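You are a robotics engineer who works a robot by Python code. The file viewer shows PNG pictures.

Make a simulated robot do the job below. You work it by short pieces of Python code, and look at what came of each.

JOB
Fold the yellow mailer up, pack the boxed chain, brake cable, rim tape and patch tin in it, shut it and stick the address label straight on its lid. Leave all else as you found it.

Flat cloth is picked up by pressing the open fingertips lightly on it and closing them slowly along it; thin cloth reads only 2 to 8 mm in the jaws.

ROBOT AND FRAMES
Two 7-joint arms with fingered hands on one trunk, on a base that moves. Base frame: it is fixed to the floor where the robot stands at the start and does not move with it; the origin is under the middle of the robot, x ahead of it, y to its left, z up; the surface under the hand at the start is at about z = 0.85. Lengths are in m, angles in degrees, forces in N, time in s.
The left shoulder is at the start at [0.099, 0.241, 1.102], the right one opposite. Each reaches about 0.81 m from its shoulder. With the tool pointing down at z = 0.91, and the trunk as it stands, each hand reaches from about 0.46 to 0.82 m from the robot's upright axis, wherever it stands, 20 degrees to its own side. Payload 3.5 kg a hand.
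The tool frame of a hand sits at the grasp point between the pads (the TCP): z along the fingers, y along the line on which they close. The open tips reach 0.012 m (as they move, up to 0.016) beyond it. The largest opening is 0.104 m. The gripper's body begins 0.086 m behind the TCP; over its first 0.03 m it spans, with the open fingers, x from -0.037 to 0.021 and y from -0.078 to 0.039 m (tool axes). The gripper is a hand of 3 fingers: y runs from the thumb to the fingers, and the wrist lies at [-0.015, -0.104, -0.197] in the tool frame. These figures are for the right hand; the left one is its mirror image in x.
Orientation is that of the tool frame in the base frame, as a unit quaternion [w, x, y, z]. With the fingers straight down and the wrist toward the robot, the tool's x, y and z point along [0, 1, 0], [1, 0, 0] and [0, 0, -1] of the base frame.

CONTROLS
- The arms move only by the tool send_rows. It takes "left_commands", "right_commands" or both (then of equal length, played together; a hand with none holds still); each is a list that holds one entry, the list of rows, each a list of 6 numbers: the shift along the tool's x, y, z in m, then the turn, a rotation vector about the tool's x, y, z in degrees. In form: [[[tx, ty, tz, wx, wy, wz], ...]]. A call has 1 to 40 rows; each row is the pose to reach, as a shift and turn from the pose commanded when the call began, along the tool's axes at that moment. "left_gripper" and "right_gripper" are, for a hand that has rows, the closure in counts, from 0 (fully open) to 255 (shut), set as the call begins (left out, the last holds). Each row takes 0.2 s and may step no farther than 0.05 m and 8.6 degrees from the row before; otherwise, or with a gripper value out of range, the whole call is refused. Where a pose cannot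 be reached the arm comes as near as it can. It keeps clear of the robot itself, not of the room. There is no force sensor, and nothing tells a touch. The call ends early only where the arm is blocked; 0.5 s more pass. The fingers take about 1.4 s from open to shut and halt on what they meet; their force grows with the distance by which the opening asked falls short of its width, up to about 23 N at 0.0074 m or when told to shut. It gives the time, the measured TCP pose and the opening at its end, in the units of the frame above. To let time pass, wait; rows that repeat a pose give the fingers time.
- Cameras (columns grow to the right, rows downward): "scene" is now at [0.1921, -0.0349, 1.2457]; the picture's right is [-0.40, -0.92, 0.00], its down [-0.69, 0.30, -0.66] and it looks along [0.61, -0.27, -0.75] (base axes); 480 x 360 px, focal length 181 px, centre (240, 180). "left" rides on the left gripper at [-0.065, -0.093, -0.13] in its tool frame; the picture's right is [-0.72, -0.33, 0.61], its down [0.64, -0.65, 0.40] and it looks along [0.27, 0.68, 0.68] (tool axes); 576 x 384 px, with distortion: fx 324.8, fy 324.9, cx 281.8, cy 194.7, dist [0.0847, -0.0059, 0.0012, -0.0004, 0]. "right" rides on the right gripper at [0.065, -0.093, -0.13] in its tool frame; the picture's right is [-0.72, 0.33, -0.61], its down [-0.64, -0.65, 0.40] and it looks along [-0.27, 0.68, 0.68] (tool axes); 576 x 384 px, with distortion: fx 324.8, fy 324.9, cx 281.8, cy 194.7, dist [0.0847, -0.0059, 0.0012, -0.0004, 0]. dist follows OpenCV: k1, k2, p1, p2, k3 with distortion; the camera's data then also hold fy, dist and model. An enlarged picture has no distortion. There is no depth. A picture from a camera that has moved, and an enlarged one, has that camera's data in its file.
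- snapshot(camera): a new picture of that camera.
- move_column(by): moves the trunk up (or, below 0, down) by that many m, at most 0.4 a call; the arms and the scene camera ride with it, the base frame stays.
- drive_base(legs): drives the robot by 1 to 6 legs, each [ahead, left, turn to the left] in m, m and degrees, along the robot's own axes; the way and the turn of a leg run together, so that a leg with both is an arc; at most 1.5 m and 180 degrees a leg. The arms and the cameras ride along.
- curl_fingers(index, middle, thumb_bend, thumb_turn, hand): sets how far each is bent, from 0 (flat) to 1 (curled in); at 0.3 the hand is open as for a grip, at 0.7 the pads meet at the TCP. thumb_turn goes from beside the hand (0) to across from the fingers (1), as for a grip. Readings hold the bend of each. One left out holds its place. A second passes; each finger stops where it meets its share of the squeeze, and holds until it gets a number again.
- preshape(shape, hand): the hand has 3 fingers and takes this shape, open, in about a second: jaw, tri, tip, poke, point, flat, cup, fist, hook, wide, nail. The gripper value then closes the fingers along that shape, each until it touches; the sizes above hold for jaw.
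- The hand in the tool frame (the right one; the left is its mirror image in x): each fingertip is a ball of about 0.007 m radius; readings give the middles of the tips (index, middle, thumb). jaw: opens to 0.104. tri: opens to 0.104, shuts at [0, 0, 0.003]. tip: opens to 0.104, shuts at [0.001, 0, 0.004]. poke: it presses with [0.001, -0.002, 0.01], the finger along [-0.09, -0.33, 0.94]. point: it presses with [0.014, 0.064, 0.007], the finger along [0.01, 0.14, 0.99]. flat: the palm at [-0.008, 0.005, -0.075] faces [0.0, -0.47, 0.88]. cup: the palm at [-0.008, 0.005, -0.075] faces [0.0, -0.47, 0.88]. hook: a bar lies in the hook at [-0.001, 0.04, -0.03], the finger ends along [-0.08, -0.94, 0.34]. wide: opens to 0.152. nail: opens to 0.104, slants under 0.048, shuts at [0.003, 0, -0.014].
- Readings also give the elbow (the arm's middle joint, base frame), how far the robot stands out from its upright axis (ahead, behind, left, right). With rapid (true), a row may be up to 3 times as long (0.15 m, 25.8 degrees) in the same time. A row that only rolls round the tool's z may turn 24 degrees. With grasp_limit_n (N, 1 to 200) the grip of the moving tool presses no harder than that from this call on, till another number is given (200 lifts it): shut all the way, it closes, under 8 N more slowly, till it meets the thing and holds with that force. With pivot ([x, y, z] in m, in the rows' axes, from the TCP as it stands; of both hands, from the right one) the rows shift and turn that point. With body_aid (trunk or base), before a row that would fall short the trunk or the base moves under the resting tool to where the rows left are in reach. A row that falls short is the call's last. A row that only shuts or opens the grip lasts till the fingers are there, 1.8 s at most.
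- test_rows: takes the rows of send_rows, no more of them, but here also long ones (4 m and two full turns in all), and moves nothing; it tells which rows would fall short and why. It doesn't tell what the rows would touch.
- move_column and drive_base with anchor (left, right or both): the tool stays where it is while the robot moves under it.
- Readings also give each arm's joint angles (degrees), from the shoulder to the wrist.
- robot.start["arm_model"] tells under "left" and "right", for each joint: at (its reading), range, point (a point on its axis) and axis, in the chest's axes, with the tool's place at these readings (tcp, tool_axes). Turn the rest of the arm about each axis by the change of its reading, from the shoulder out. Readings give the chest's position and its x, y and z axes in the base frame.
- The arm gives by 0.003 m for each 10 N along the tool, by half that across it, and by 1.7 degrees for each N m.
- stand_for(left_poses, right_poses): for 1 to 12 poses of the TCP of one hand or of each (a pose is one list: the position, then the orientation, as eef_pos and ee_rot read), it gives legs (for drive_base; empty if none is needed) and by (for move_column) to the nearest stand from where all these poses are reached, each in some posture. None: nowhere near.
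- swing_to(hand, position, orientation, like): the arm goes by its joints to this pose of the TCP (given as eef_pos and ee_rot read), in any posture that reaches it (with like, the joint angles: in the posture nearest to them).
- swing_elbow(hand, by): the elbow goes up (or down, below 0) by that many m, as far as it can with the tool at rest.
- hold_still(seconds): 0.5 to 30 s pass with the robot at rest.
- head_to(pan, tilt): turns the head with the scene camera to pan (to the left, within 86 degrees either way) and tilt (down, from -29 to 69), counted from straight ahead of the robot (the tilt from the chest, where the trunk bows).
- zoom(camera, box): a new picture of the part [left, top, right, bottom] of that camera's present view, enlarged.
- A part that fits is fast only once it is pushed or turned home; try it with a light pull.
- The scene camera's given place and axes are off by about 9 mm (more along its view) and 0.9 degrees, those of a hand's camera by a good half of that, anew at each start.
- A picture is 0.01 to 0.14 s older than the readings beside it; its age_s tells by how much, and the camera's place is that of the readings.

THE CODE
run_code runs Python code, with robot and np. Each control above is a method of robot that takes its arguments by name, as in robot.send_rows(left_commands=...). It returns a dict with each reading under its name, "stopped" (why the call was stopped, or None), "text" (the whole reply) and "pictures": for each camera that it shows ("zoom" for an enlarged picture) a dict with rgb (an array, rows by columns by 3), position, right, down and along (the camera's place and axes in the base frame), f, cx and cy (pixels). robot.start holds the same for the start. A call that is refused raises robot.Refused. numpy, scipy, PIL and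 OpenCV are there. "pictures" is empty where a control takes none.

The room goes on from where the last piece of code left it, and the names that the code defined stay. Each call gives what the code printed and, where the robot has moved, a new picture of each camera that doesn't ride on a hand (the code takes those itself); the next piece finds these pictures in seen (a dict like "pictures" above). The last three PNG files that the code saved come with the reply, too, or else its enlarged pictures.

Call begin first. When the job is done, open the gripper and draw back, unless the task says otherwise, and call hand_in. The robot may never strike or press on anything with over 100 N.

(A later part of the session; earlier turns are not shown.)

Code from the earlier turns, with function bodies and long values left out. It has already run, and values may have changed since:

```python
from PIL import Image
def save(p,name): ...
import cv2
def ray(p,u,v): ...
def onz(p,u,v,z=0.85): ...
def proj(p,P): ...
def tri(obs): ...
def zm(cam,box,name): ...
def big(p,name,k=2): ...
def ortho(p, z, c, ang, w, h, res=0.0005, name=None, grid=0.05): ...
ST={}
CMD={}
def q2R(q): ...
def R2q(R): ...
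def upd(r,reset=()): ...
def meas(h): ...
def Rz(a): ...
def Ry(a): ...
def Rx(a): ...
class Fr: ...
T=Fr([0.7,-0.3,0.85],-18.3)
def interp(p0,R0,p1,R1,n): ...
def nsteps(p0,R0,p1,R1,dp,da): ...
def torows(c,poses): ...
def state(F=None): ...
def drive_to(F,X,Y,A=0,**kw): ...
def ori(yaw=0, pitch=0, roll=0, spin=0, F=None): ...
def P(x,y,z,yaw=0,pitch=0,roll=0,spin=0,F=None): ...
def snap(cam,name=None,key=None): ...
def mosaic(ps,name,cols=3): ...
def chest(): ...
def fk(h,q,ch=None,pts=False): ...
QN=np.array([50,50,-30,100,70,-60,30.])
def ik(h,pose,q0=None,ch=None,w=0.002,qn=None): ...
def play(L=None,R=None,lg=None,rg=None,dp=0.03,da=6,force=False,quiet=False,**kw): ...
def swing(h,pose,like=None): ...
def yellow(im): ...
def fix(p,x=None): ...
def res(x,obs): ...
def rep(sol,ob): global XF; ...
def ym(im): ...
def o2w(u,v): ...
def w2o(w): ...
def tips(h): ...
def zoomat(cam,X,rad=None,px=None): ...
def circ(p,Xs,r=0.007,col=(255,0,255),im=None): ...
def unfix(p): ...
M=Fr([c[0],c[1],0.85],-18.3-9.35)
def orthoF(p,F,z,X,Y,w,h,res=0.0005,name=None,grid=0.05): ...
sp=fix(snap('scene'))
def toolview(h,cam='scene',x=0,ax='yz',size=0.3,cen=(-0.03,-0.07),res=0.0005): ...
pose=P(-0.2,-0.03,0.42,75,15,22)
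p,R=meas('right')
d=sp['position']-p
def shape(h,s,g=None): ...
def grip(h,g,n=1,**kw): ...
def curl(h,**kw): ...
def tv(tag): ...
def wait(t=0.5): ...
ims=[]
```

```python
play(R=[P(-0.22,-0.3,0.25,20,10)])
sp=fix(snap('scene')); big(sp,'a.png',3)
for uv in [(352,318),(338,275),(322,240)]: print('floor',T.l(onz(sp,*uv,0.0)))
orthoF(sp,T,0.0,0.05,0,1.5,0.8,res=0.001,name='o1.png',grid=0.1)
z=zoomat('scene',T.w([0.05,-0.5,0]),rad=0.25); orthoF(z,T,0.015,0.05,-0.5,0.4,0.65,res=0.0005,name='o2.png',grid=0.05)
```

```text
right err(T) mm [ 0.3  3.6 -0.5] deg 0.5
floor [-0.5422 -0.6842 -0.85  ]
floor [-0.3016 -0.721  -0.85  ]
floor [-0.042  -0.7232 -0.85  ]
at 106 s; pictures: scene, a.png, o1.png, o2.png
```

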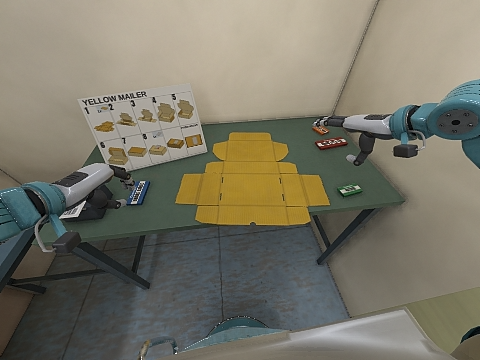

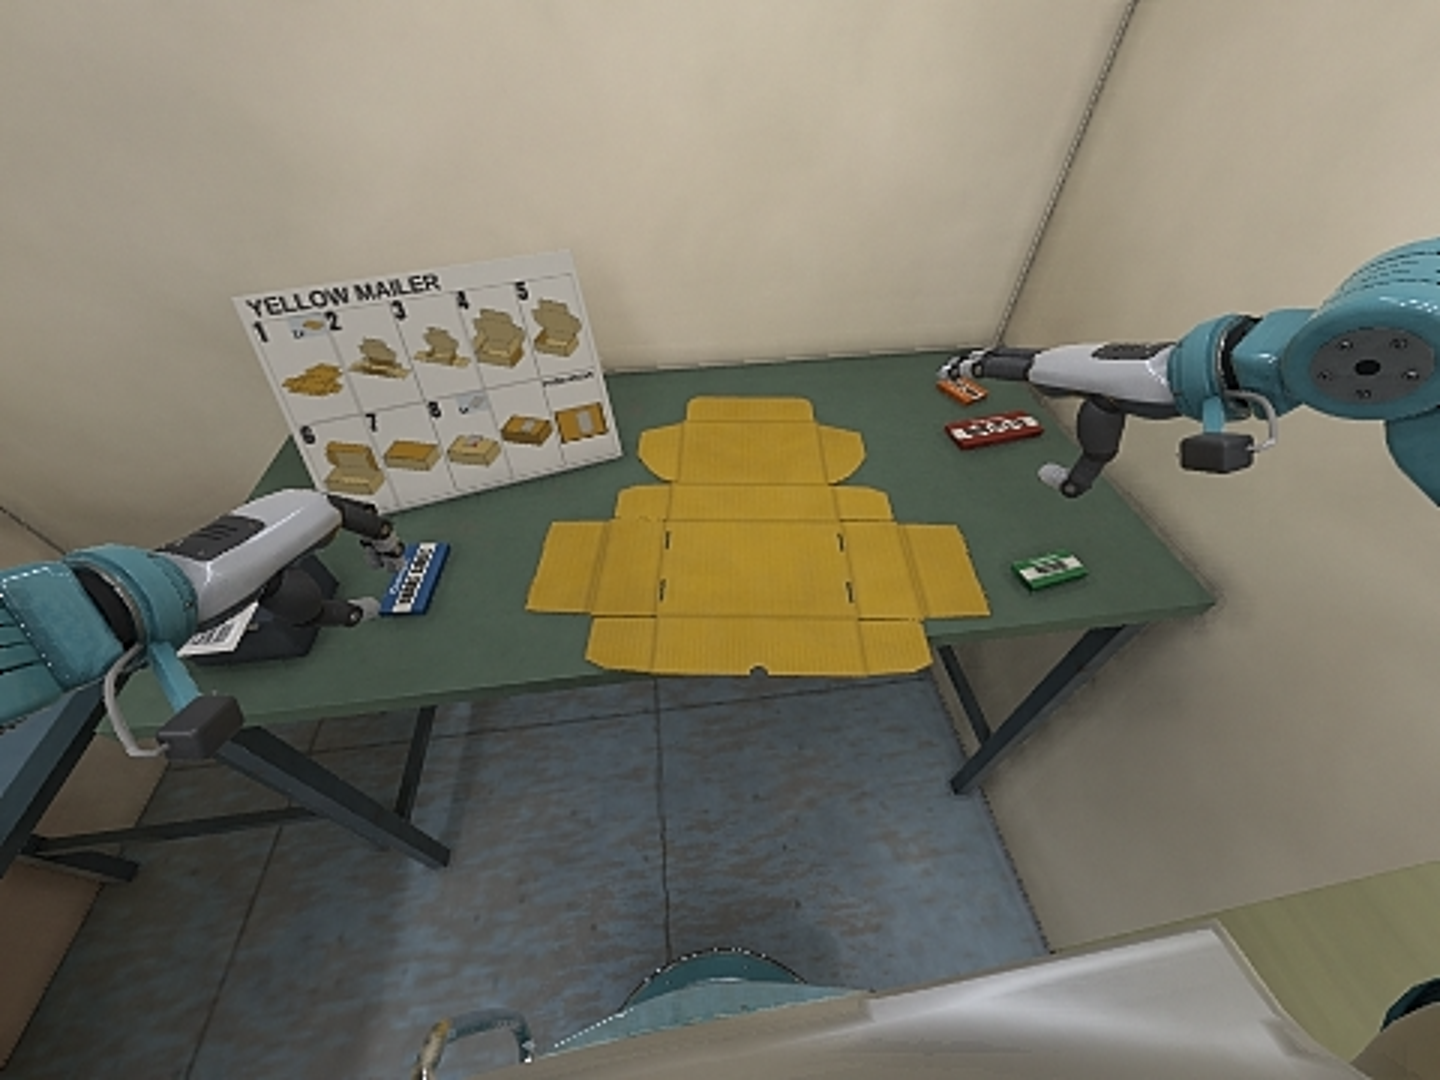

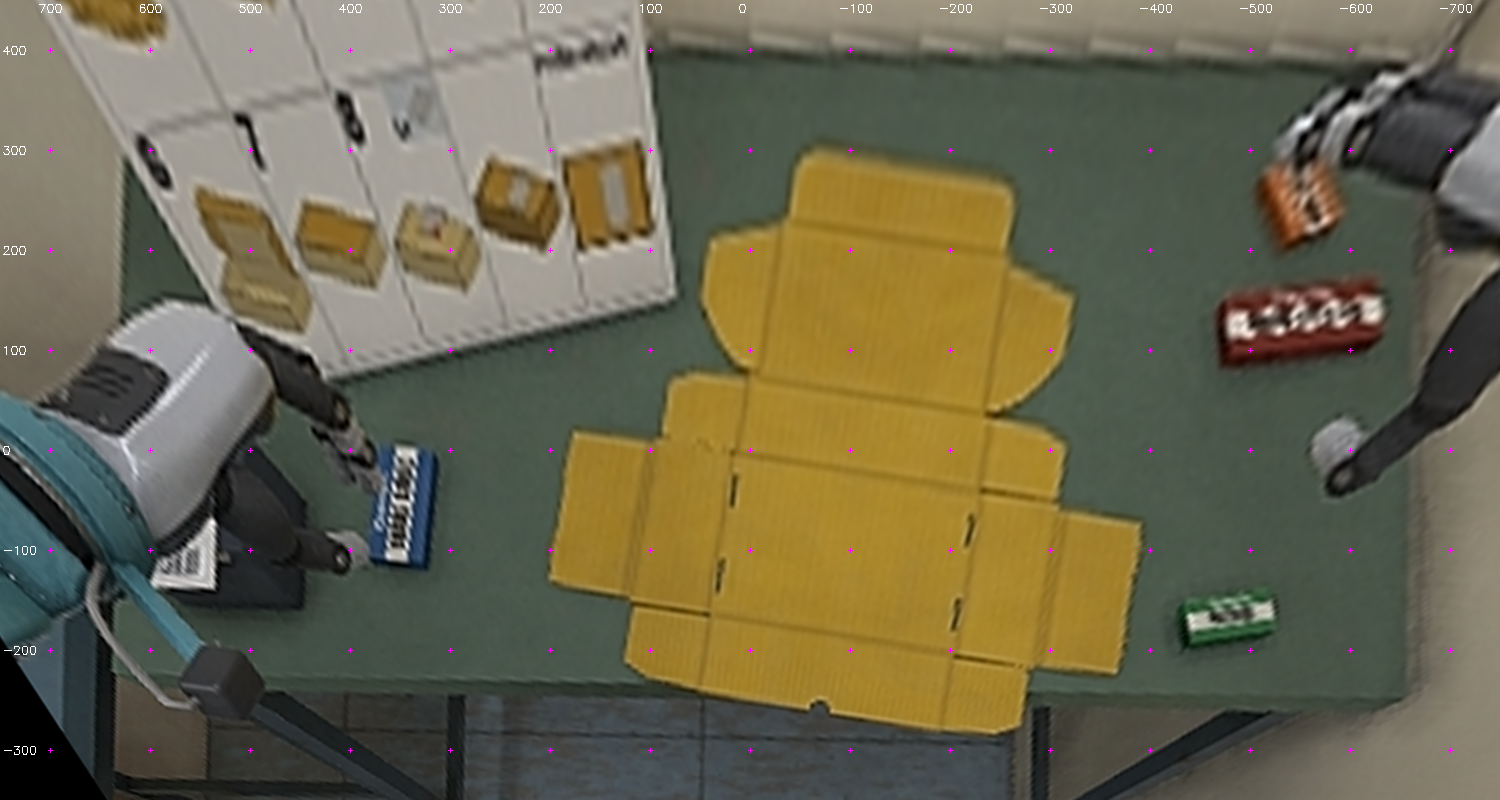

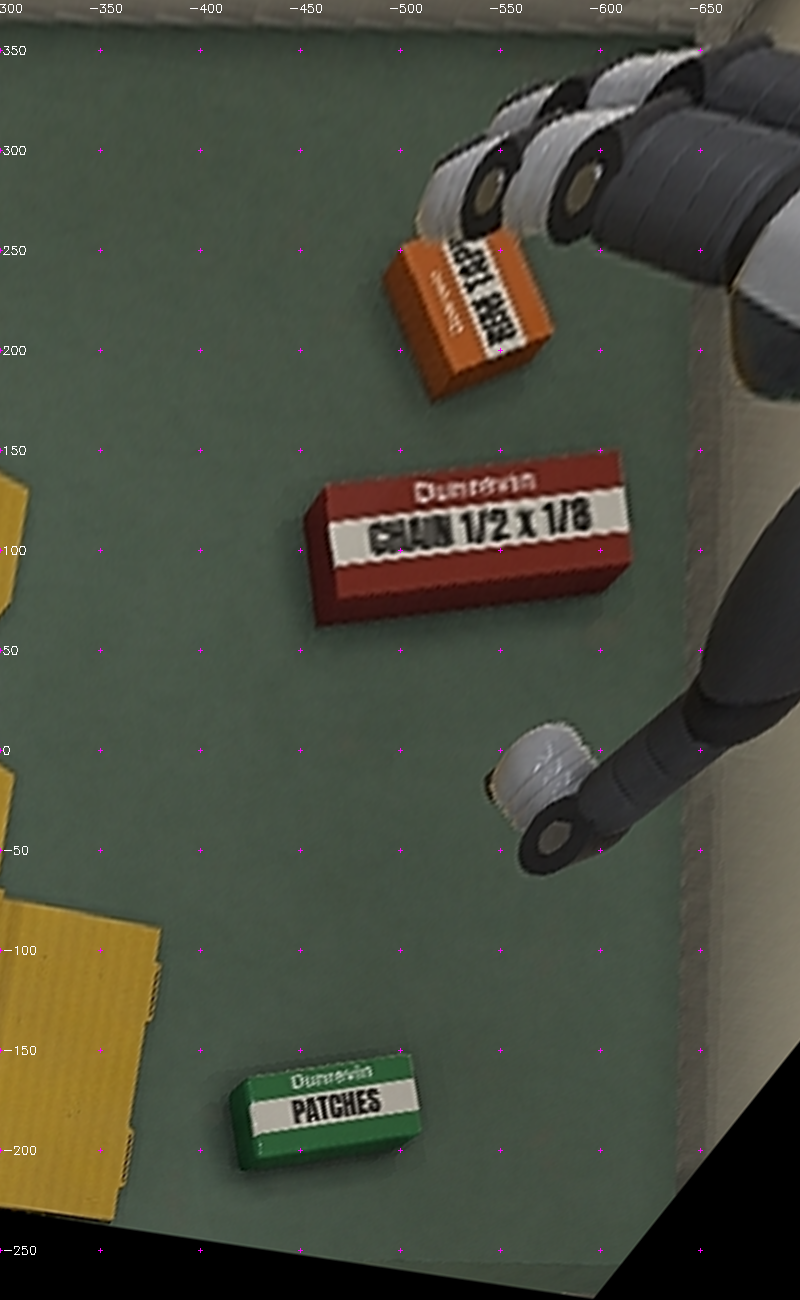

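```python
# mailer model (mm): name:(parent, hinge point, outward dir, polygon)
def mir(poly,sx=1,sy=1): return [(x*sx,y*sy) for x,y in poly]
ear=[(84,122),(84,195),(89,199),(141,199),(153,175),(157,122)]
wing=[(161,114.5),(166,133),(180,150),(203,168),(228,182.5),(286,182.5),(310,114.5)]
PAN={'base':(None,None,None,[(-81,-125),(-81,125),(81,125),(81,-125)]),
 'F':('base',(-81,0),(-1,0),[(-81,-122),(-81,122),(-158.5,122),(-158.5,11),(-147.5,0),(-158.5,-11),(-158.5,-122)]),
 'B':('base',(81,0),(1,0),[(81,-122),(81,122),(159,122),(159,-122)]),
 'lid':('B',(159,0),(1,0),[(159,-114.5),(159,114.5),(317,114.5),(317,-114.5)]),
 'tuck':('lid',(317,0),(1,0),[(317,-110),(317,110),(370,110),(383,103),(389,90),(389,-90),(383,-103),(370,-110)])}
for n,sy in(('L',1),('R',-1)):
    PAN['eF'+n]=('F',(0,122*sy),(0,sy),mir(ear,-1,sy)); PAN['eB'+n]=('B',(0,122*sy),(0,sy),mir(ear,1,sy))
    PAN['w'+n]=('lid',(0,114.5*sy),(0,sy),mir(wing,1,sy))
    PAN['o'+n]=('base',(0,125*sy),(0,sy),mir([(-83,125),(83,125),(83,203.5),(-83,203.5)],1,sy))
    PAN['s'+n]=('o'+n,(0,203.5*sy),(0,sy),mir([(-78.5,203.5),(78.5,203.5),(78.5,210),(-78.5,210)],1,sy))
    PAN['i'+n]=('s'+n,(0,210*sy),(0,sy),mir([(-78.5,210),(78.5,210),(76,285.5),(58,285.5),(57,288.5),(29,288.5),(28,285.5),(-28,285.5),(-29,288.5),(-57,288.5),(-58,285.5),(-76,285.5)],1,sy))
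ANG={k:0. for k in PAN}
ZH=0.0015
def ptf(n,A):
    par,hp,d,_=PAN[n]
    if par is None: return np.eye(3),np.zeros(3)
    R0,t0=ptf(par,A); ax=np.cross([d[0],d[1],0],[0,0,1]); R=cv2.Rodrigues(ax*np.radians(float(A[n])))[0]; h=np.array([hp[0]/1e3,hp[1]/1e3,ZH])
    return R0@R,R0@(h-R@h)+t0
def pp(n,x,y,z=1.5,A=None,F=None):
    # point of panel n (blank coords mm; z=3 inner face, 0 outer face) -> world
    A={**ANG,**(A or {})}; R,t=ptf(n,A); return (F or M).w(R@np.array([x,y,z])/1e3+t)
def overlay(p,A=None,F=None,z=1.5,k=2,only=None):
    p=fix(p); im=cv2.resize(np.asarray(p['rgb']).astype(np.uint8),None,fx=k,fy=k,interpolation=cv2.INTER_CUBIC)
    for n in (only or PAN):
        W=np.array([pp(n,x,y,z,A,F) for x,y in PAN[n][3]])
        W=np.vstack([np.linspace(a,b,6)[:-1] for a,b in zip(W,np.roll(W,-1,0))])
        if ((W-p['position'])@p['along']).min()<0.02: continue
        uv=(proj(p,W)+0.5)*k-0.5
        cv2.polylines(im,[np.clip(uv*16,-1e6,1e6).astype(np.int32)],True,(255,0,255),1,cv2.LINE_AA,4)
    return im
def at(X,R,tp): return (np.array(X)-R@np.array(tp),R)
def Q(tp,x,y,z,yaw=0,pitch=0,roll=0,spin=0,F=None):
    F=F or M
    return at(F.w([x,y,z]),ori(yaw,pitch,roll,spin,F),tp)
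O3=np.zeros(3)
def tipsM(h,F=None): return ((F or M).l(tips(h))*1000).round(1)
shape('left','jaw',60)
play(L=[Q(O3,0.03,0.06,0.08,-60)])
play(L=[Q(O3,0.03,0.06,0.02,-60)])
for z in [0.017,0.015,0.013,0.011,0.009]:
    play(L=[Q(O3,0.03,0.06,z,-60)]); print(z,M.l(meas('left')[0]),tipsM('left')[:,2],ST['left_fingertips'])
state()
z=zoomat('scene',M.w([0.05,0,0]),rad=0.22); Image.fromarray(overlay(z)).save('a.png')
```

```text
Traceback (most recent call last):
  File "code26", line 43, in <module>
    play(L=[Q(O3,0.03,0.06,0.08,-60)])
    ~~~~^^^^^^^^^^^^^^^^^^^^^^^^^^^^^^
  File "code12", line 45, in play
    if bad: raise RuntimeError('would fall short (chunk %d of %d rows): %s'%(a,N,bad))
            ^^^^^^^^^^^^^^^^^^^^^^^^^^^^^^^^^^^^^^^^^^^^^^^^^^^^^^^^^^^^^^^^^^^^^^^^^^
RuntimeError: would fall short (chunk 0 of 13 rows): [('left hand would fall short', 'row 13 (row 13: the arm is stretched; short by 0.008 m and 1.0 degrees; the last pose is in reach with the trunk moved by -0.15 m; with body_aid the robot looks for a place from which the rows are in reach)')]
at 108 s; pictures: scene
```

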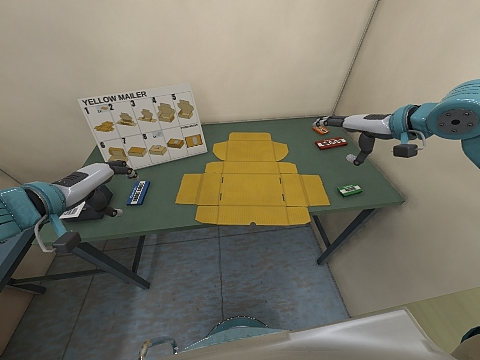

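```python
def chest_at(X,Y,A,dz=0,F=None):
    F=F or T
    zc=1.2586+dz; pit=np.interp(zc,[0.9,1.105,1.2586,1.36,1.7],[23,12.8,5.1,0,0]); ah=np.interp(zc,[0.9,1.105,1.2586,1.36,1.7],[0.14,0.0816,0.035,0.003,0.003])
    R=Rz(F.a+A); b=F.w([X,Y,0]); return np.array([b[0],b[1],zc])+R@[ah,0,0],R@Ry(pit)
TH=np.array([0.001,-0.030,-0.0145])
def THh(h): return TH*[-1,1,1] if h=='left' else TH
tests=[('left',Q(O3,0.03,0.06,0.01,-60)),('left',Q(O3,0.03,0.06,0.01,-40,10)),('right',Q(TH,-0.15,-0.08,-0.01,0,10)),('right',Q(TH,-0.15,-0.08,-0.01,20,0)),('right',Q(TH,-0.05,-0.08,0.055,10,0)),('right',Q(TH,0,-0.29,0.01,90,0)),('left',Q(TH,0,0.29,0.01,-90,0)),('right',Q(TH,0.12,-0.2,0.01,70,0)),('right',Q(TH,0.25,-0.19,0.01,70,0))]
for st in [(-0.6,0,-8,0),(-0.6,0,-8,-0.08),(-0.55,0,-8,0),(-0.55,0,-8,0.08),(-0.52,0,-8,0.0)]:
    ch=chest_at(*st); print(st,[ '%.0f/%.0f'%(r[1]*1000,r[3]) for r in [ik(h,p,QN,ch) for h,p in tests]])
```

```text
(-0.6, 0, -8, 0) ['0/44', '0/46', '0/23', '0/24', '0/34', '0/43', '0/44', '5/12', '71/10']
(-0.6, 0, -8, -0.08) ['0/51', '0/39', '0/7', '0/9', '0/21', '0/42', '0/43', '0/48', '43/10']
(-0.55, 0, -8, 0) ['0/48', '0/44', '0/17', '0/16', '0/23', '0/46', '0/48', '0/49', '44/10']
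(-0.55, 0, -8, 0.08) ['0/40', '0/42', '0/36', '0/36', '0/40', '0/45', '0/48', '12/11', '81/10']
(-0.52, 0, -8, 0.0) ['0/47', '0/38', '0/13', '0/12', '0/17', '0/48', '0/51', '0/54', '29/10']
at 108 s; pictures: none, as the robot has not moved
```

```python
drive_to(T,-0.57,0.0,-8); upd(robot.head_to(pan=0,tilt=52)); state()
play(L=[Q(O3,0.03,0.06,0.08,-55,5)])
play(L=[Q(O3,0.03,0.06,0.025,-55)])
for z in [0.017,0.015,0.013,0.011,0.009]:
    play(L=[Q(O3,0.03,0.06,z,-55)]); print(z,M.l(meas('left')[0]),tipsM('left')[:,2],ST['left_fingertips'])
state()
z=zoomat('scene',M.w([0.05,0,0]),rad=0.22); Image.fromarray(overlay(z)).save('a.png')
```

```text
t 111.2 base [-0.5714  0.0024] -8.0 chest [-0.5373 -0.0028  0.409 ]
left [-0.1129  0.1511  0.2192] y [ 0.83 -0.45  0.34] z [ 0.3  -0.16 -0.94] gap 0.0776 jaw q [63.0, 75.8, -65.6, 143.8, 33.3, -55.4, 60.1] elb [-0.35  0.5   0.36]
right [-0.1606 -0.3915  0.2504] y [0.96 0.2  0.17] z [ 0.17  0.03 -0.99] gap 0.111 fingers q [22.6, 68.7, -1.3, 124.9, 68.8, -70.3, 16.2] elb [-0.53 -0.53  0.31]
0.017 [0.0273 0.0599 0.0176] [13.8 13.9 14.9] [[-0.0059, 0.0466, 0.0039], [0.0107, 0.0474, 0.0038], [0.0003, -0.0474, 0.0026]]
0.015 [0.0283 0.0597 0.0163] [12.5 12.6 13.6] [[-0.0059, 0.0466, 0.0039], [0.0107, 0.0474, 0.0038], [0.0003, -0.0474, 0.0026]]
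0.013 [0.0296 0.059  0.0154] [11.6 11.7 12.7] [[-0.0059, 0.0466, 0.0039], [0.0107, 0.0474, 0.0038], [0.0003, -0.0474, 0.0026]]
left err(T) mm [-0.4 -1.3  4. ] deg 0.4
0.011 [0.0298 0.0586 0.015 ] [11.4 11.4 12.1] [[-0.0059, 0.0466, 0.0039], [0.011, 0.0469, 0.0039], [0.0003, -0.0474, 0.0026]]
left err(T) mm [-1.2 -1.5  5. ] deg 0.6
0.009 [0.029  0.0584 0.014 ] [10.6 11.5 10.3] [[-0.0059, 0.0466, 0.0039], [0.0112, 0.0455, 0.0029], [0.0003, -0.0482, 0.0032]]
t 116.8 base [-0.5714  0.0024] -8.0 chest [-0.5372 -0.0038  0.4094]
left [-0.07   -0.0421  0.014 ] y [ 0.43 -0.9   0.01] z [ 0.   -0.01 -1.  ] gap 0.0766 jaw q [67.0, 26.2, -86.9, 85.9, 60.8, -41.7, 7.3] elb [-0.22  0.31  0.28]
right [-0.1612 -0.3914  0.2506] y [0.96 0.2  0.17] z [ 0.17  0.03 -0.99] gap 0.111 fingers q [22.6, 68.7, -1.3, 124.9, 68.8, -70.3, 16.2] elb [-0.53 -0.53  0.31]
at 117 s; pictures: scene, a.png
```

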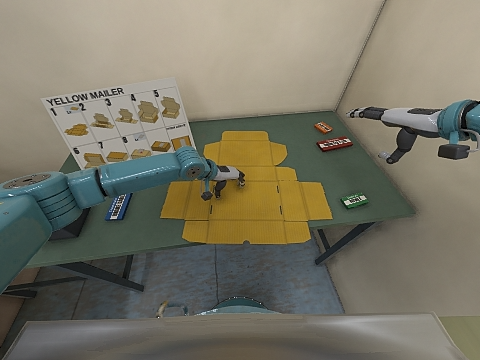

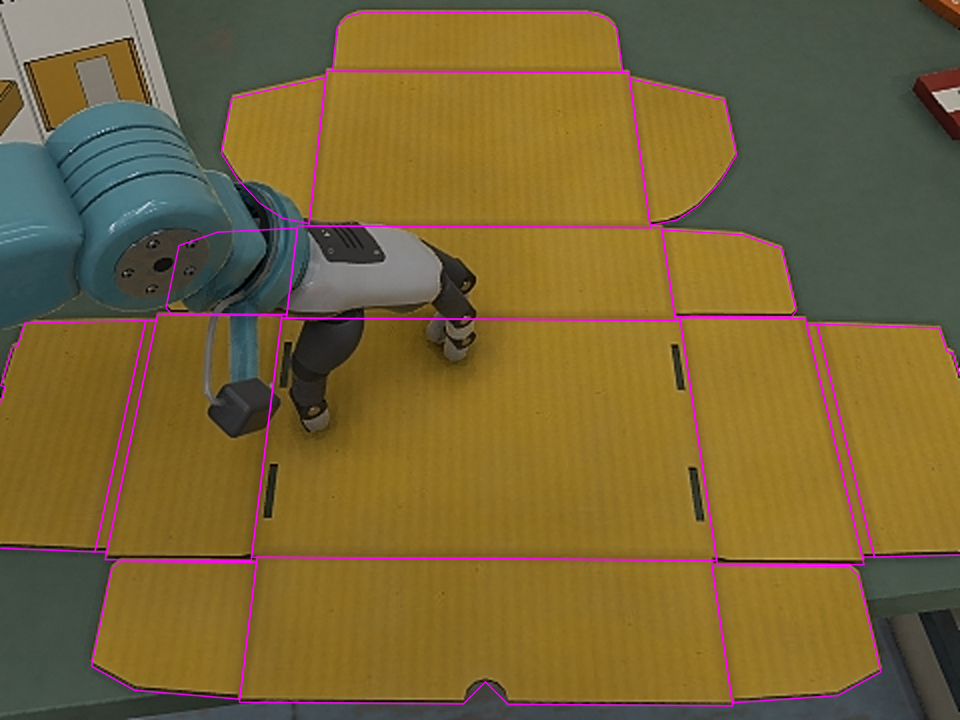

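```python
play(L=[Q(O3,0.03,0.06,0.0105,-55)],quiet=True)
def Fw(th,r=67,y=-90,off=9): return pp('F',-81-r,y,1.5-off,{'F':th})
Rr=ori(10,20,F=M)
play(R=[at(M.w([-0.17,-0.09,0.12]),Rr,TH)])
play(R=[at(M.w([-0.18,-0.09,0.04]),Rr,TH),at(M.w([-0.18,-0.09,-0.015]),Rr,TH)],dp=0.02)
print(tipsM('right'))
play(R=[at(M.w([-0.148,-0.09,-0.015]),Rr,TH)],dp=0.01)
print(tipsM('right'))
play(R=[at(Fw(t),Rr,TH) for t in range(0,46,5)],dp=0.01)
print(tipsM('right'))
z=zoomat('scene',M.w([-0.03,0,0.03]),rad=0.18); Image.fromarray(overlay(z,{'F':45})).save('a.png')
snap('left','l.png');
```

```text
Traceback (most recent call last):
  File "code29", line 5, in <module>
    play(R=[at(M.w([-0.17,-0.09,0.12]),Rr,TH)])
    ~~~~^^^^^^^^^^^^^^^^^^^^^^^^^^^^^^^^^^^^^^^
  File "code12", line 45, in play
    if bad: raise RuntimeError('would fall short (chunk %d of %d rows): %s'%(a,N,bad))
            ^^^^^^^^^^^^^^^^^^^^^^^^^^^^^^^^^^^^^^^^^^^^^^^^^^^^^^^^^^^^^^^^^^^^^^^^^^
RuntimeError: would fall short (chunk 0 of 10 rows): [('right hand would fall short', 'row 4, 5, 6, 7, 8, 9, 10 (row 4: joint 4 at its end (1 is at the shoulder); short by 0.014 m and 1.0 degrees; the last pose is in reach with the trunk moved by 0.05 m; with body_aid the robot looks for a place from which the rows are in reach)')]
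at 117 s; pictures: scene
```

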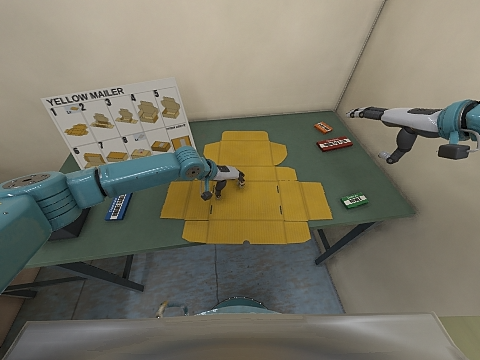

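```python
play(L=[Q(O3,0.03,0.06,0.04,-55)])
upd(robot.move_column(by=0.08),('left','right')); state()
play(L=[Q(O3,0.03,0.06,0.03,-55)]); play(L=[Q(O3,0.03,0.06,0.0105,-55)],dp=0.005)
Rr=ori(15,16,F=M)
play(R=[at(M.w([-0.18,-0.12,0.1]),Rr,TH)])
play(R=[at(M.w([-0.18,-0.09,0.04]),Rr,TH),at(M.w([-0.18,-0.09,-0.015]),Rr,TH)],dp=0.02)
print(tipsM('right'))
play(R=[at(M.w([-0.148,-0.09,-0.015]),Rr,TH)],dp=0.01)
print(tipsM('right'))
play(R=[at(Fw(t),Rr,TH) for t in range(0,46,5)],dp=0.01)
print(tipsM('right'))
z=zoomat('scene',M.w([-0.03,0,0.03]),rad=0.18); Image.fromarray(overlay(z,{'F':45})).save('a.png')
snap('left','l.png');
```

```text
t 119.7 base [-0.5714  0.0024] -8.0 chest [-0.5511 -0.0008  0.4884]
left [-0.0697 -0.0401  0.1214] y [ 0.43 -0.9  -0.  ] z [-0. -0. -1.] gap 0.0811 jaw q [53.8, 22.4, -64.5, 84.8, 56.6, -56.8, -4.2] elb [-0.25  0.29  0.31]
right [-0.1615 -0.392   0.3285] y [0.96 0.2  0.17] z [ 0.17  0.03 -0.99] gap 0.111 fingers q [27.8, 70.8, -11.0, 121.6, 69.3, -66.9, 16.6] elb [-0.53 -0.53  0.4 ]
left err(T) mm [ 2.  -0.8  2.6] deg 0.7
[[ -68.2  -47.4   32.2]
 [ -51.6  -67.    30. ]
 [-179.3  -89.6  -13.5]]
[[ -35.7  -46.8   31.6]
 [ -19.2  -66.5   29.4]
 [-146.9  -89.1  -14.1]]
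[[ -24.4  -47.9   87.6]
 [  -7.8  -67.6   85.4]
 [-136.5  -91.3   40.6]]
at 132 s; pictures: scene, a.png, l.png
```

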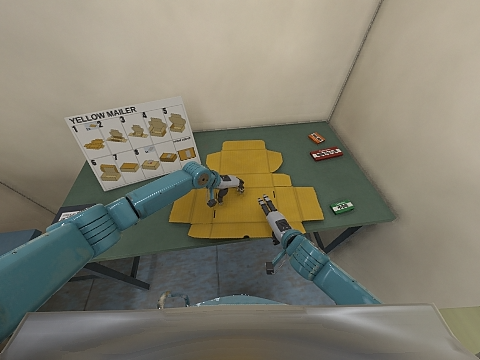

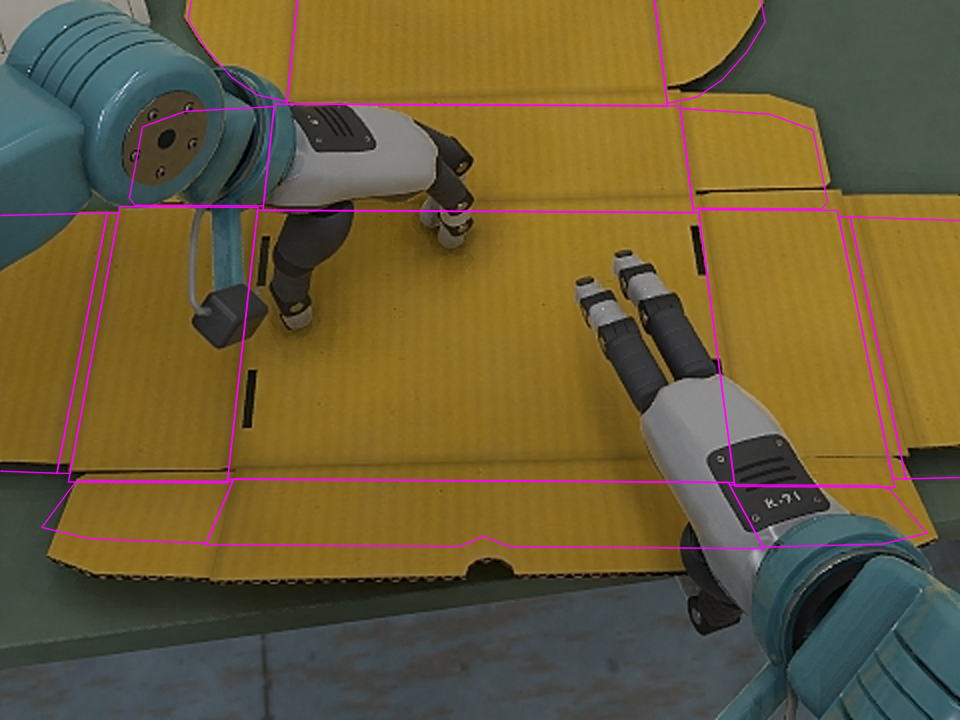

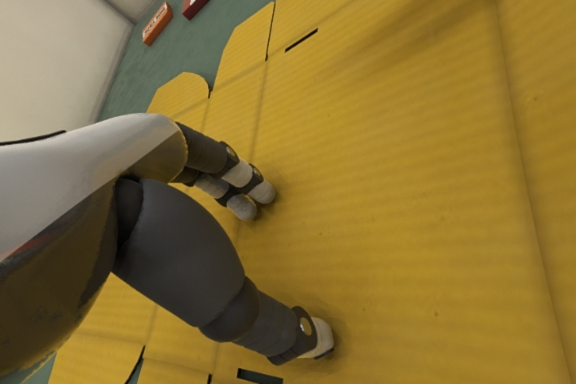

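```python
z0=zoomat('right',M.w([-0.08,0.05,0.02]),rad=0.2)
play(R=[at(Fw(t),Rr,TH) for t in range(40,-11,-5)],dp=0.01)
play(L=[Q(O3,0.03,0.06,0.04,-55)])
z=zoomat('scene',M.w([-0.03,0,0.03]),rad=0.18); Image.fromarray(overlay(z)).save('a.png')
mosaic([z0,snap('right')],'r.png',2)
```

```text
left err(T) mm [3.1 1.8 0.8] deg 0.5
at 135 s; pictures: scene, a.png, r.png
```

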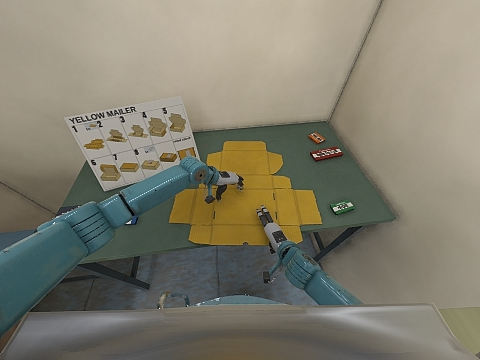

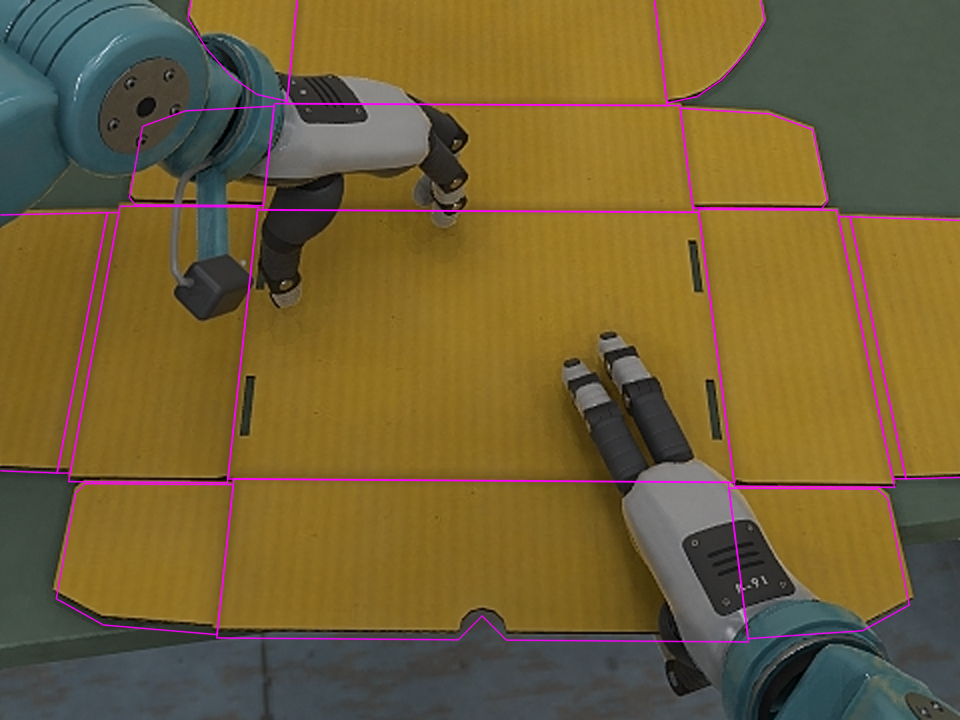

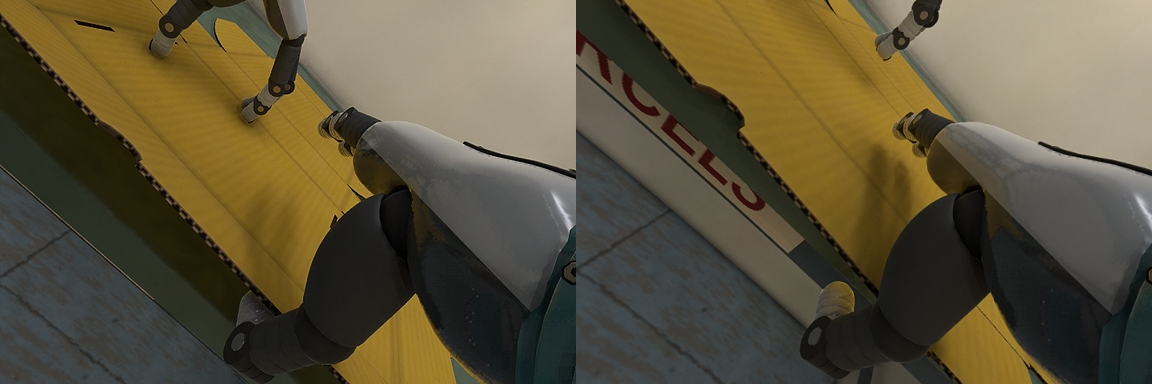

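```python
Rr=ori(8,16,F=M)
play(R=[at(Fw(-10),Rr,TH)])
play(L=[Q(O3,-0.048,0.055,0.035,-85)]); play(L=[Q(O3,-0.048,0.055,0.009,-85)],dp=0.005)
print(tipsM('left'))
play(R=[at(Fw(t),Rr,TH) for t in range(-5,51,5)],dp=0.01)
z=zoomat('scene',M.w([-0.03,0,0.03]),rad=0.18); a=overlay(z,{'F':50})
play(R=[at(Fw(t),Rr,TH) for t in range(55,91,5)],dp=0.01)
print(tipsM('right'),tipsM('left'))
z=zoomat('scene',M.w([-0.03,0,0.03]),rad=0.18); mosaic([a,overlay(z,{'F':90})],'a.png',2)
mosaic([snap('left'),snap('right')],'r.png',2)
```

```text
left err(T) mm [2.3 0.5 2.2] deg 0.5
left err(T) mm [ 1.5 -2.3  5.6] deg 0.7
[[-48.    6.   10.9]
 [-31.    9.7  11.8]
 [-49.7 101.   11.2]]
[[ 24.8 -61.7 115.8]
 [ 38.6 -83.4 113.5]
 [-92.8 -88.7  69. ]] [[-46.3   6.3  10.5]
 [-29.3   6.8  10.6]
 [-49.4 101.4  10.3]]
at 144 s; pictures: scene, a.png, r.png
```

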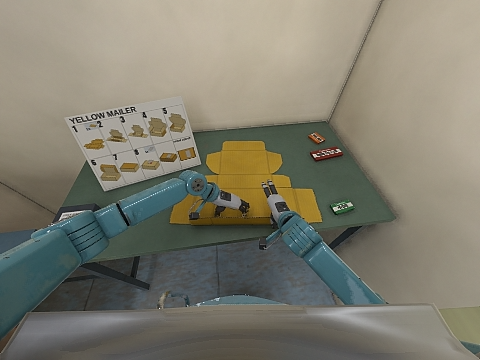

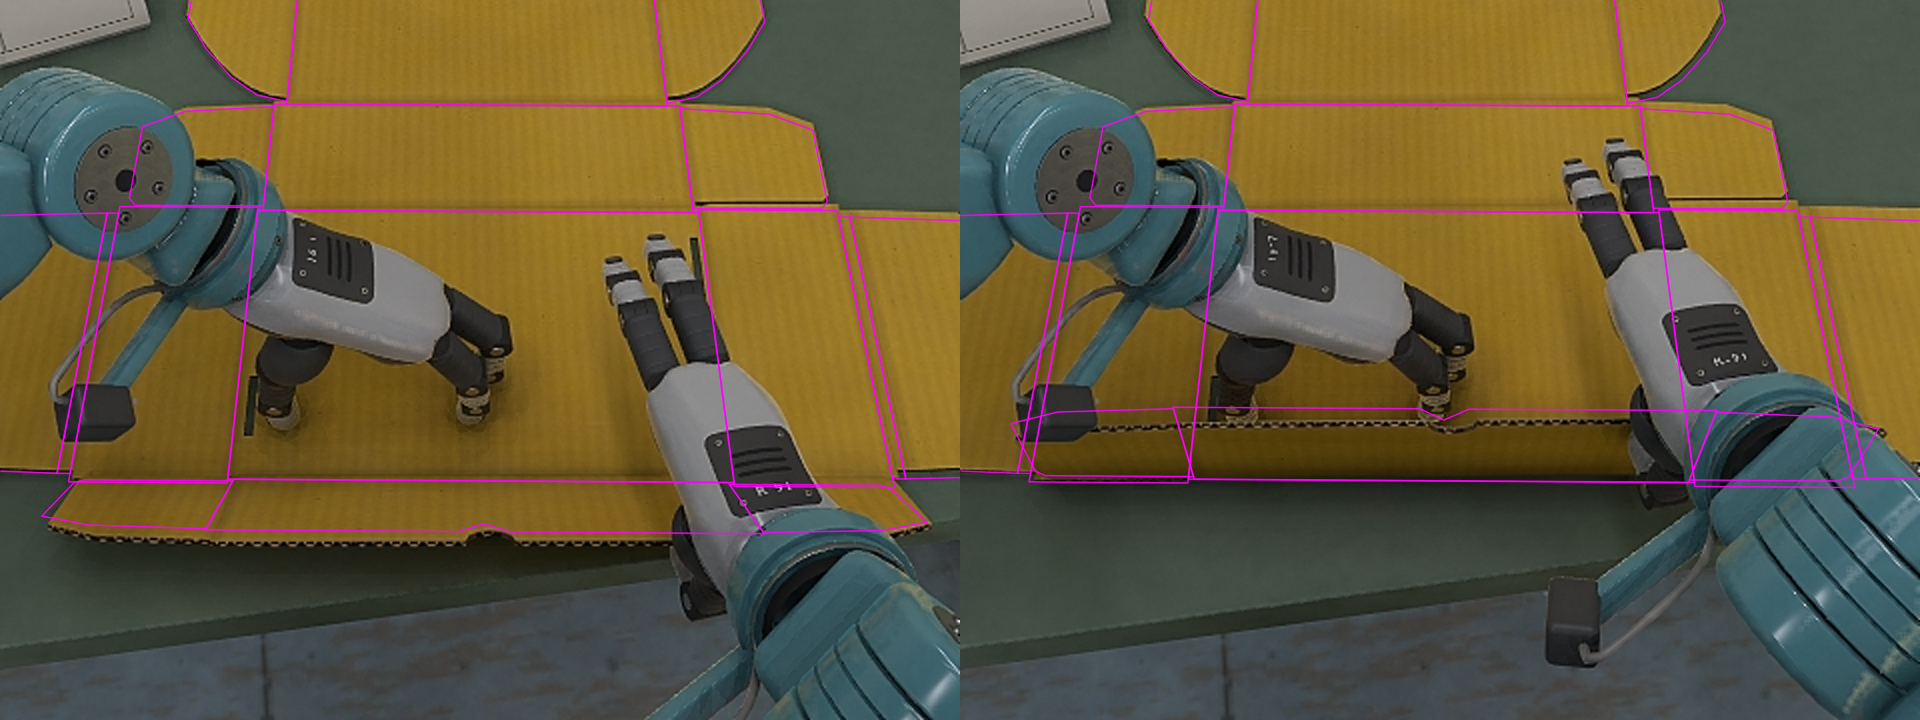

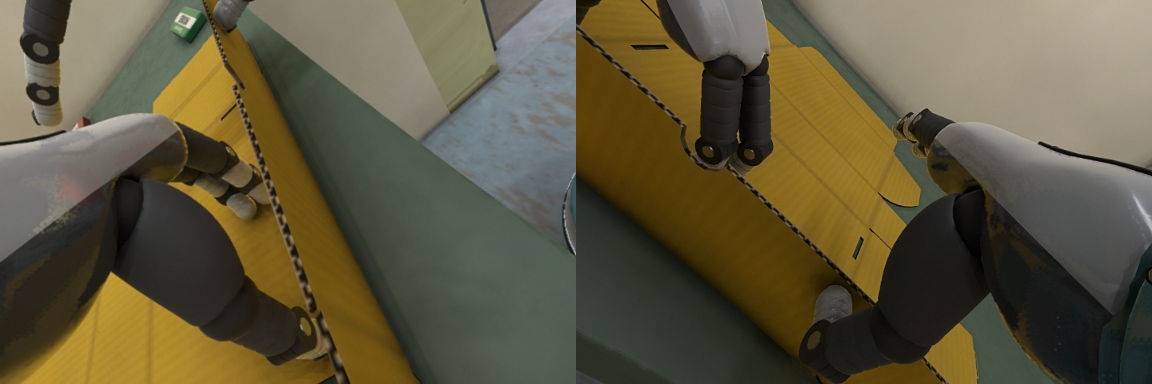

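```python
def fan(p,n,pts,angs,A=None,k=2,im=None,col=(0,255,255)):
    p=fix(p)
    if im is None: im=cv2.resize(np.asarray(p['rgb']).astype(np.uint8),None,fx=k,fy=k,interpolation=cv2.INTER_CUBIC)
    for pn,x,y in pts:
        for a in angs:
            uv=(proj(p,pp(pn,x,y,1.5,{**(A or {}),n:a}))[0]+0.5)*k-0.5
            if np.abs(uv).max()>5000: continue
            u,v=np.round(uv).astype(int).tolist(); cv2.circle(im,(u,v),2,col,-1)
            cv2.putText(im,str(a),(u+4,v+4),0,0.35,col,1)
    return im
play(R=[at(Fw(t),Rr,TH) for t in range(85,29,-5)],dp=0.01)
z=zoomat('scene',M.w([-0.08,0,0.03]),rad=0.14)
a=fan(z,'F',[('F',-147.5,0),('F',-158.5,122)],range(0,121,10))
b=fan(snap('left'),'F',[('F',-147.5,0)],range(0,121,10))
mosaic([a,b],'a.png',2)
```

```text
at 147 s; pictures: scene
```

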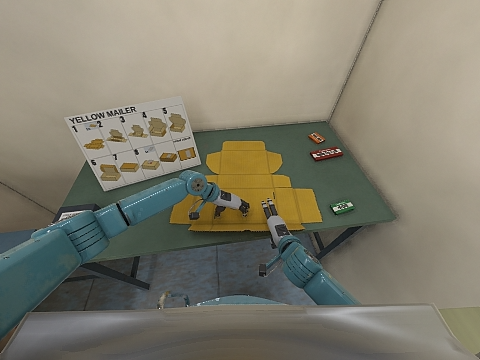

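View /workdir/runs/start0/a.png

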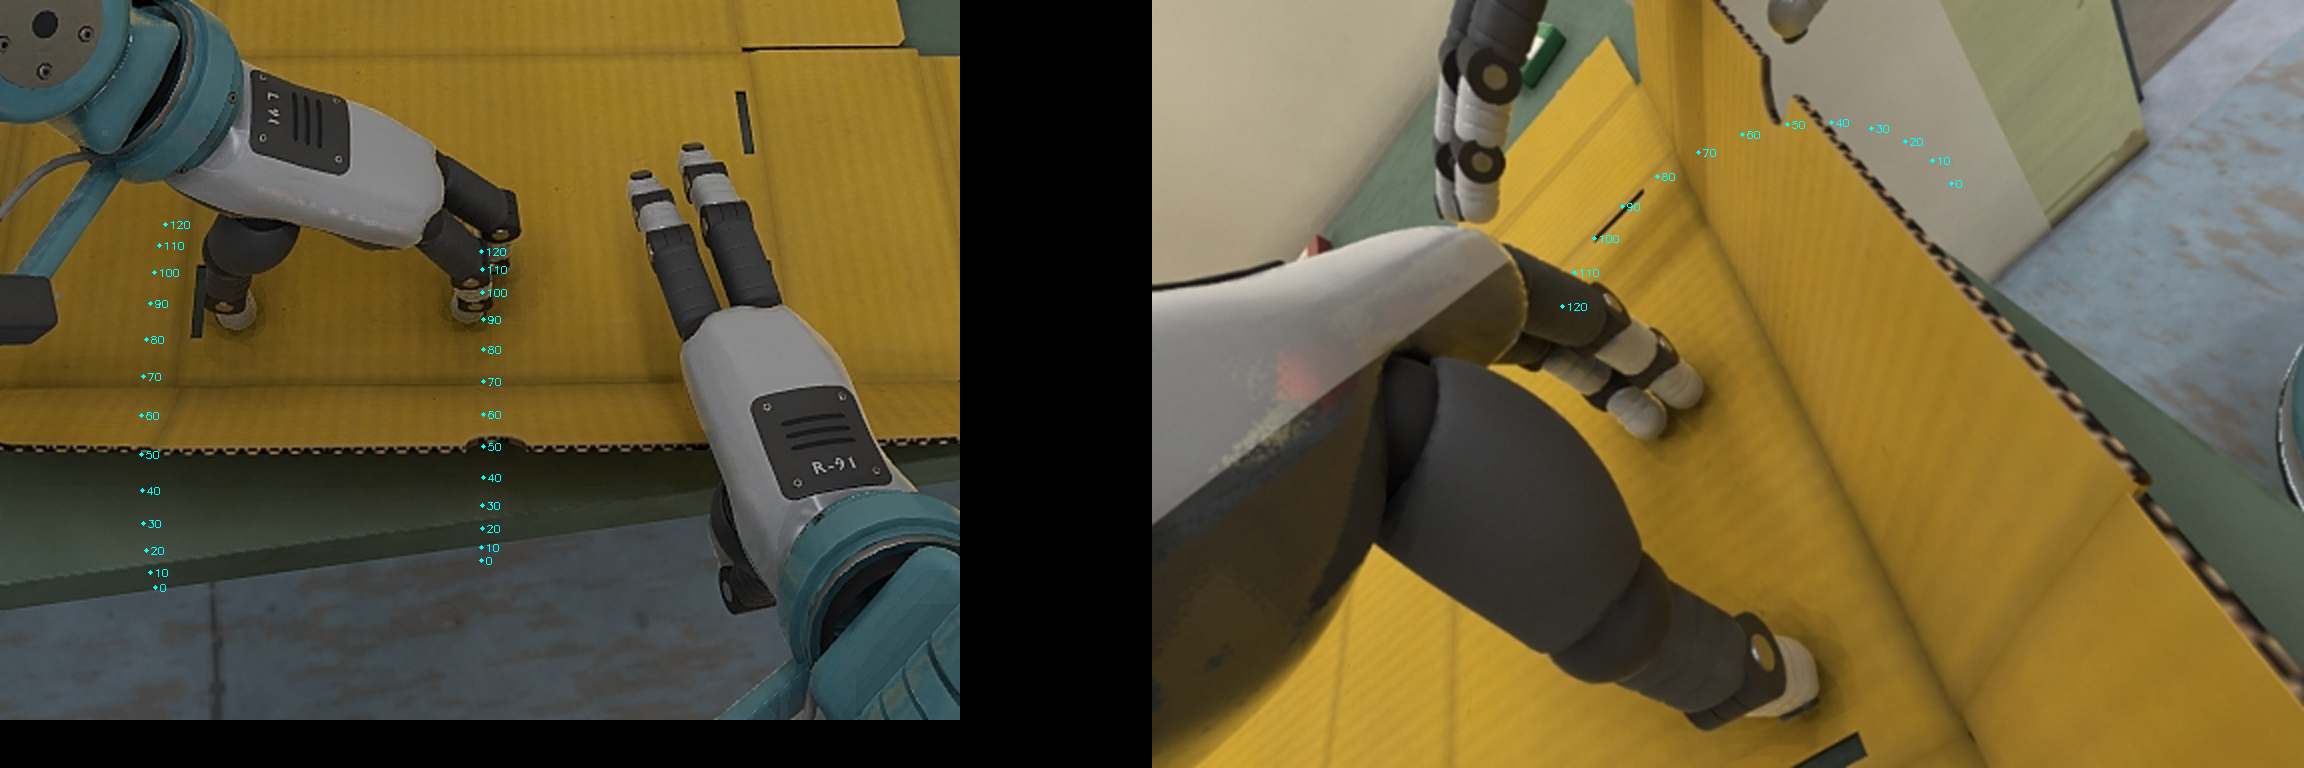

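```python
def hold(h,x,y,yaw,z=0.009,pitch=0,up=0.035,F=None):
    p,R=CMD[h]; play(**{h[0].upper():[(p+[0,0,max(0,0.85+up-p[2])],R),Q(O3,x,y,up,yaw,pitch,F=F)]},quiet=True)
    play(**{h[0].upper():[Q(O3,x,y,z,yaw,pitch,F=F)]},dp=0.006,quiet=True)
    print(h,'hold tips',tipsM(h).tolist(),'dz',round((meas(h)[0]-CMD[h][0])[2]*1000,1))
hold('left',0.003,0.055,-85)
play(R=[at(Fw(t),Rr,TH) for t in range(35,131,5)],dp=0.01)
print(tipsM('right'))
z=zoomat('scene',M.w([-0.05,0,0.03]),rad=0.14); a=fan(z,'F',[('F',-147.5,0),('F',-158.5,122)],range(60,151,10))
play(R=[at(Fw(t),Rr,TH) for t in range(125,59,-5)],dp=0.01)
z=zoomat('scene',M.w([-0.05,0,0.03]),rad=0.14); b=fan(z,'F',[('F',-147.5,0),('F',-158.5,122)],range(60,151,10))
mosaic([a,b],'a.png',2)
```

```text
left hold tips [[3.3, 8.1, 11.2], [20.8, 11.3, 12.7], [1.1, 103.0, 11.6]] dz 5.8
right err(T) mm [-0.   1.   3.1] deg 0.2
[[ 70.7 -61.8 107.3]
 [ 84.6 -83.4 105. ]
 [-47.  -89.1  61.7]]
at 157 s; pictures: scene, a.png
```

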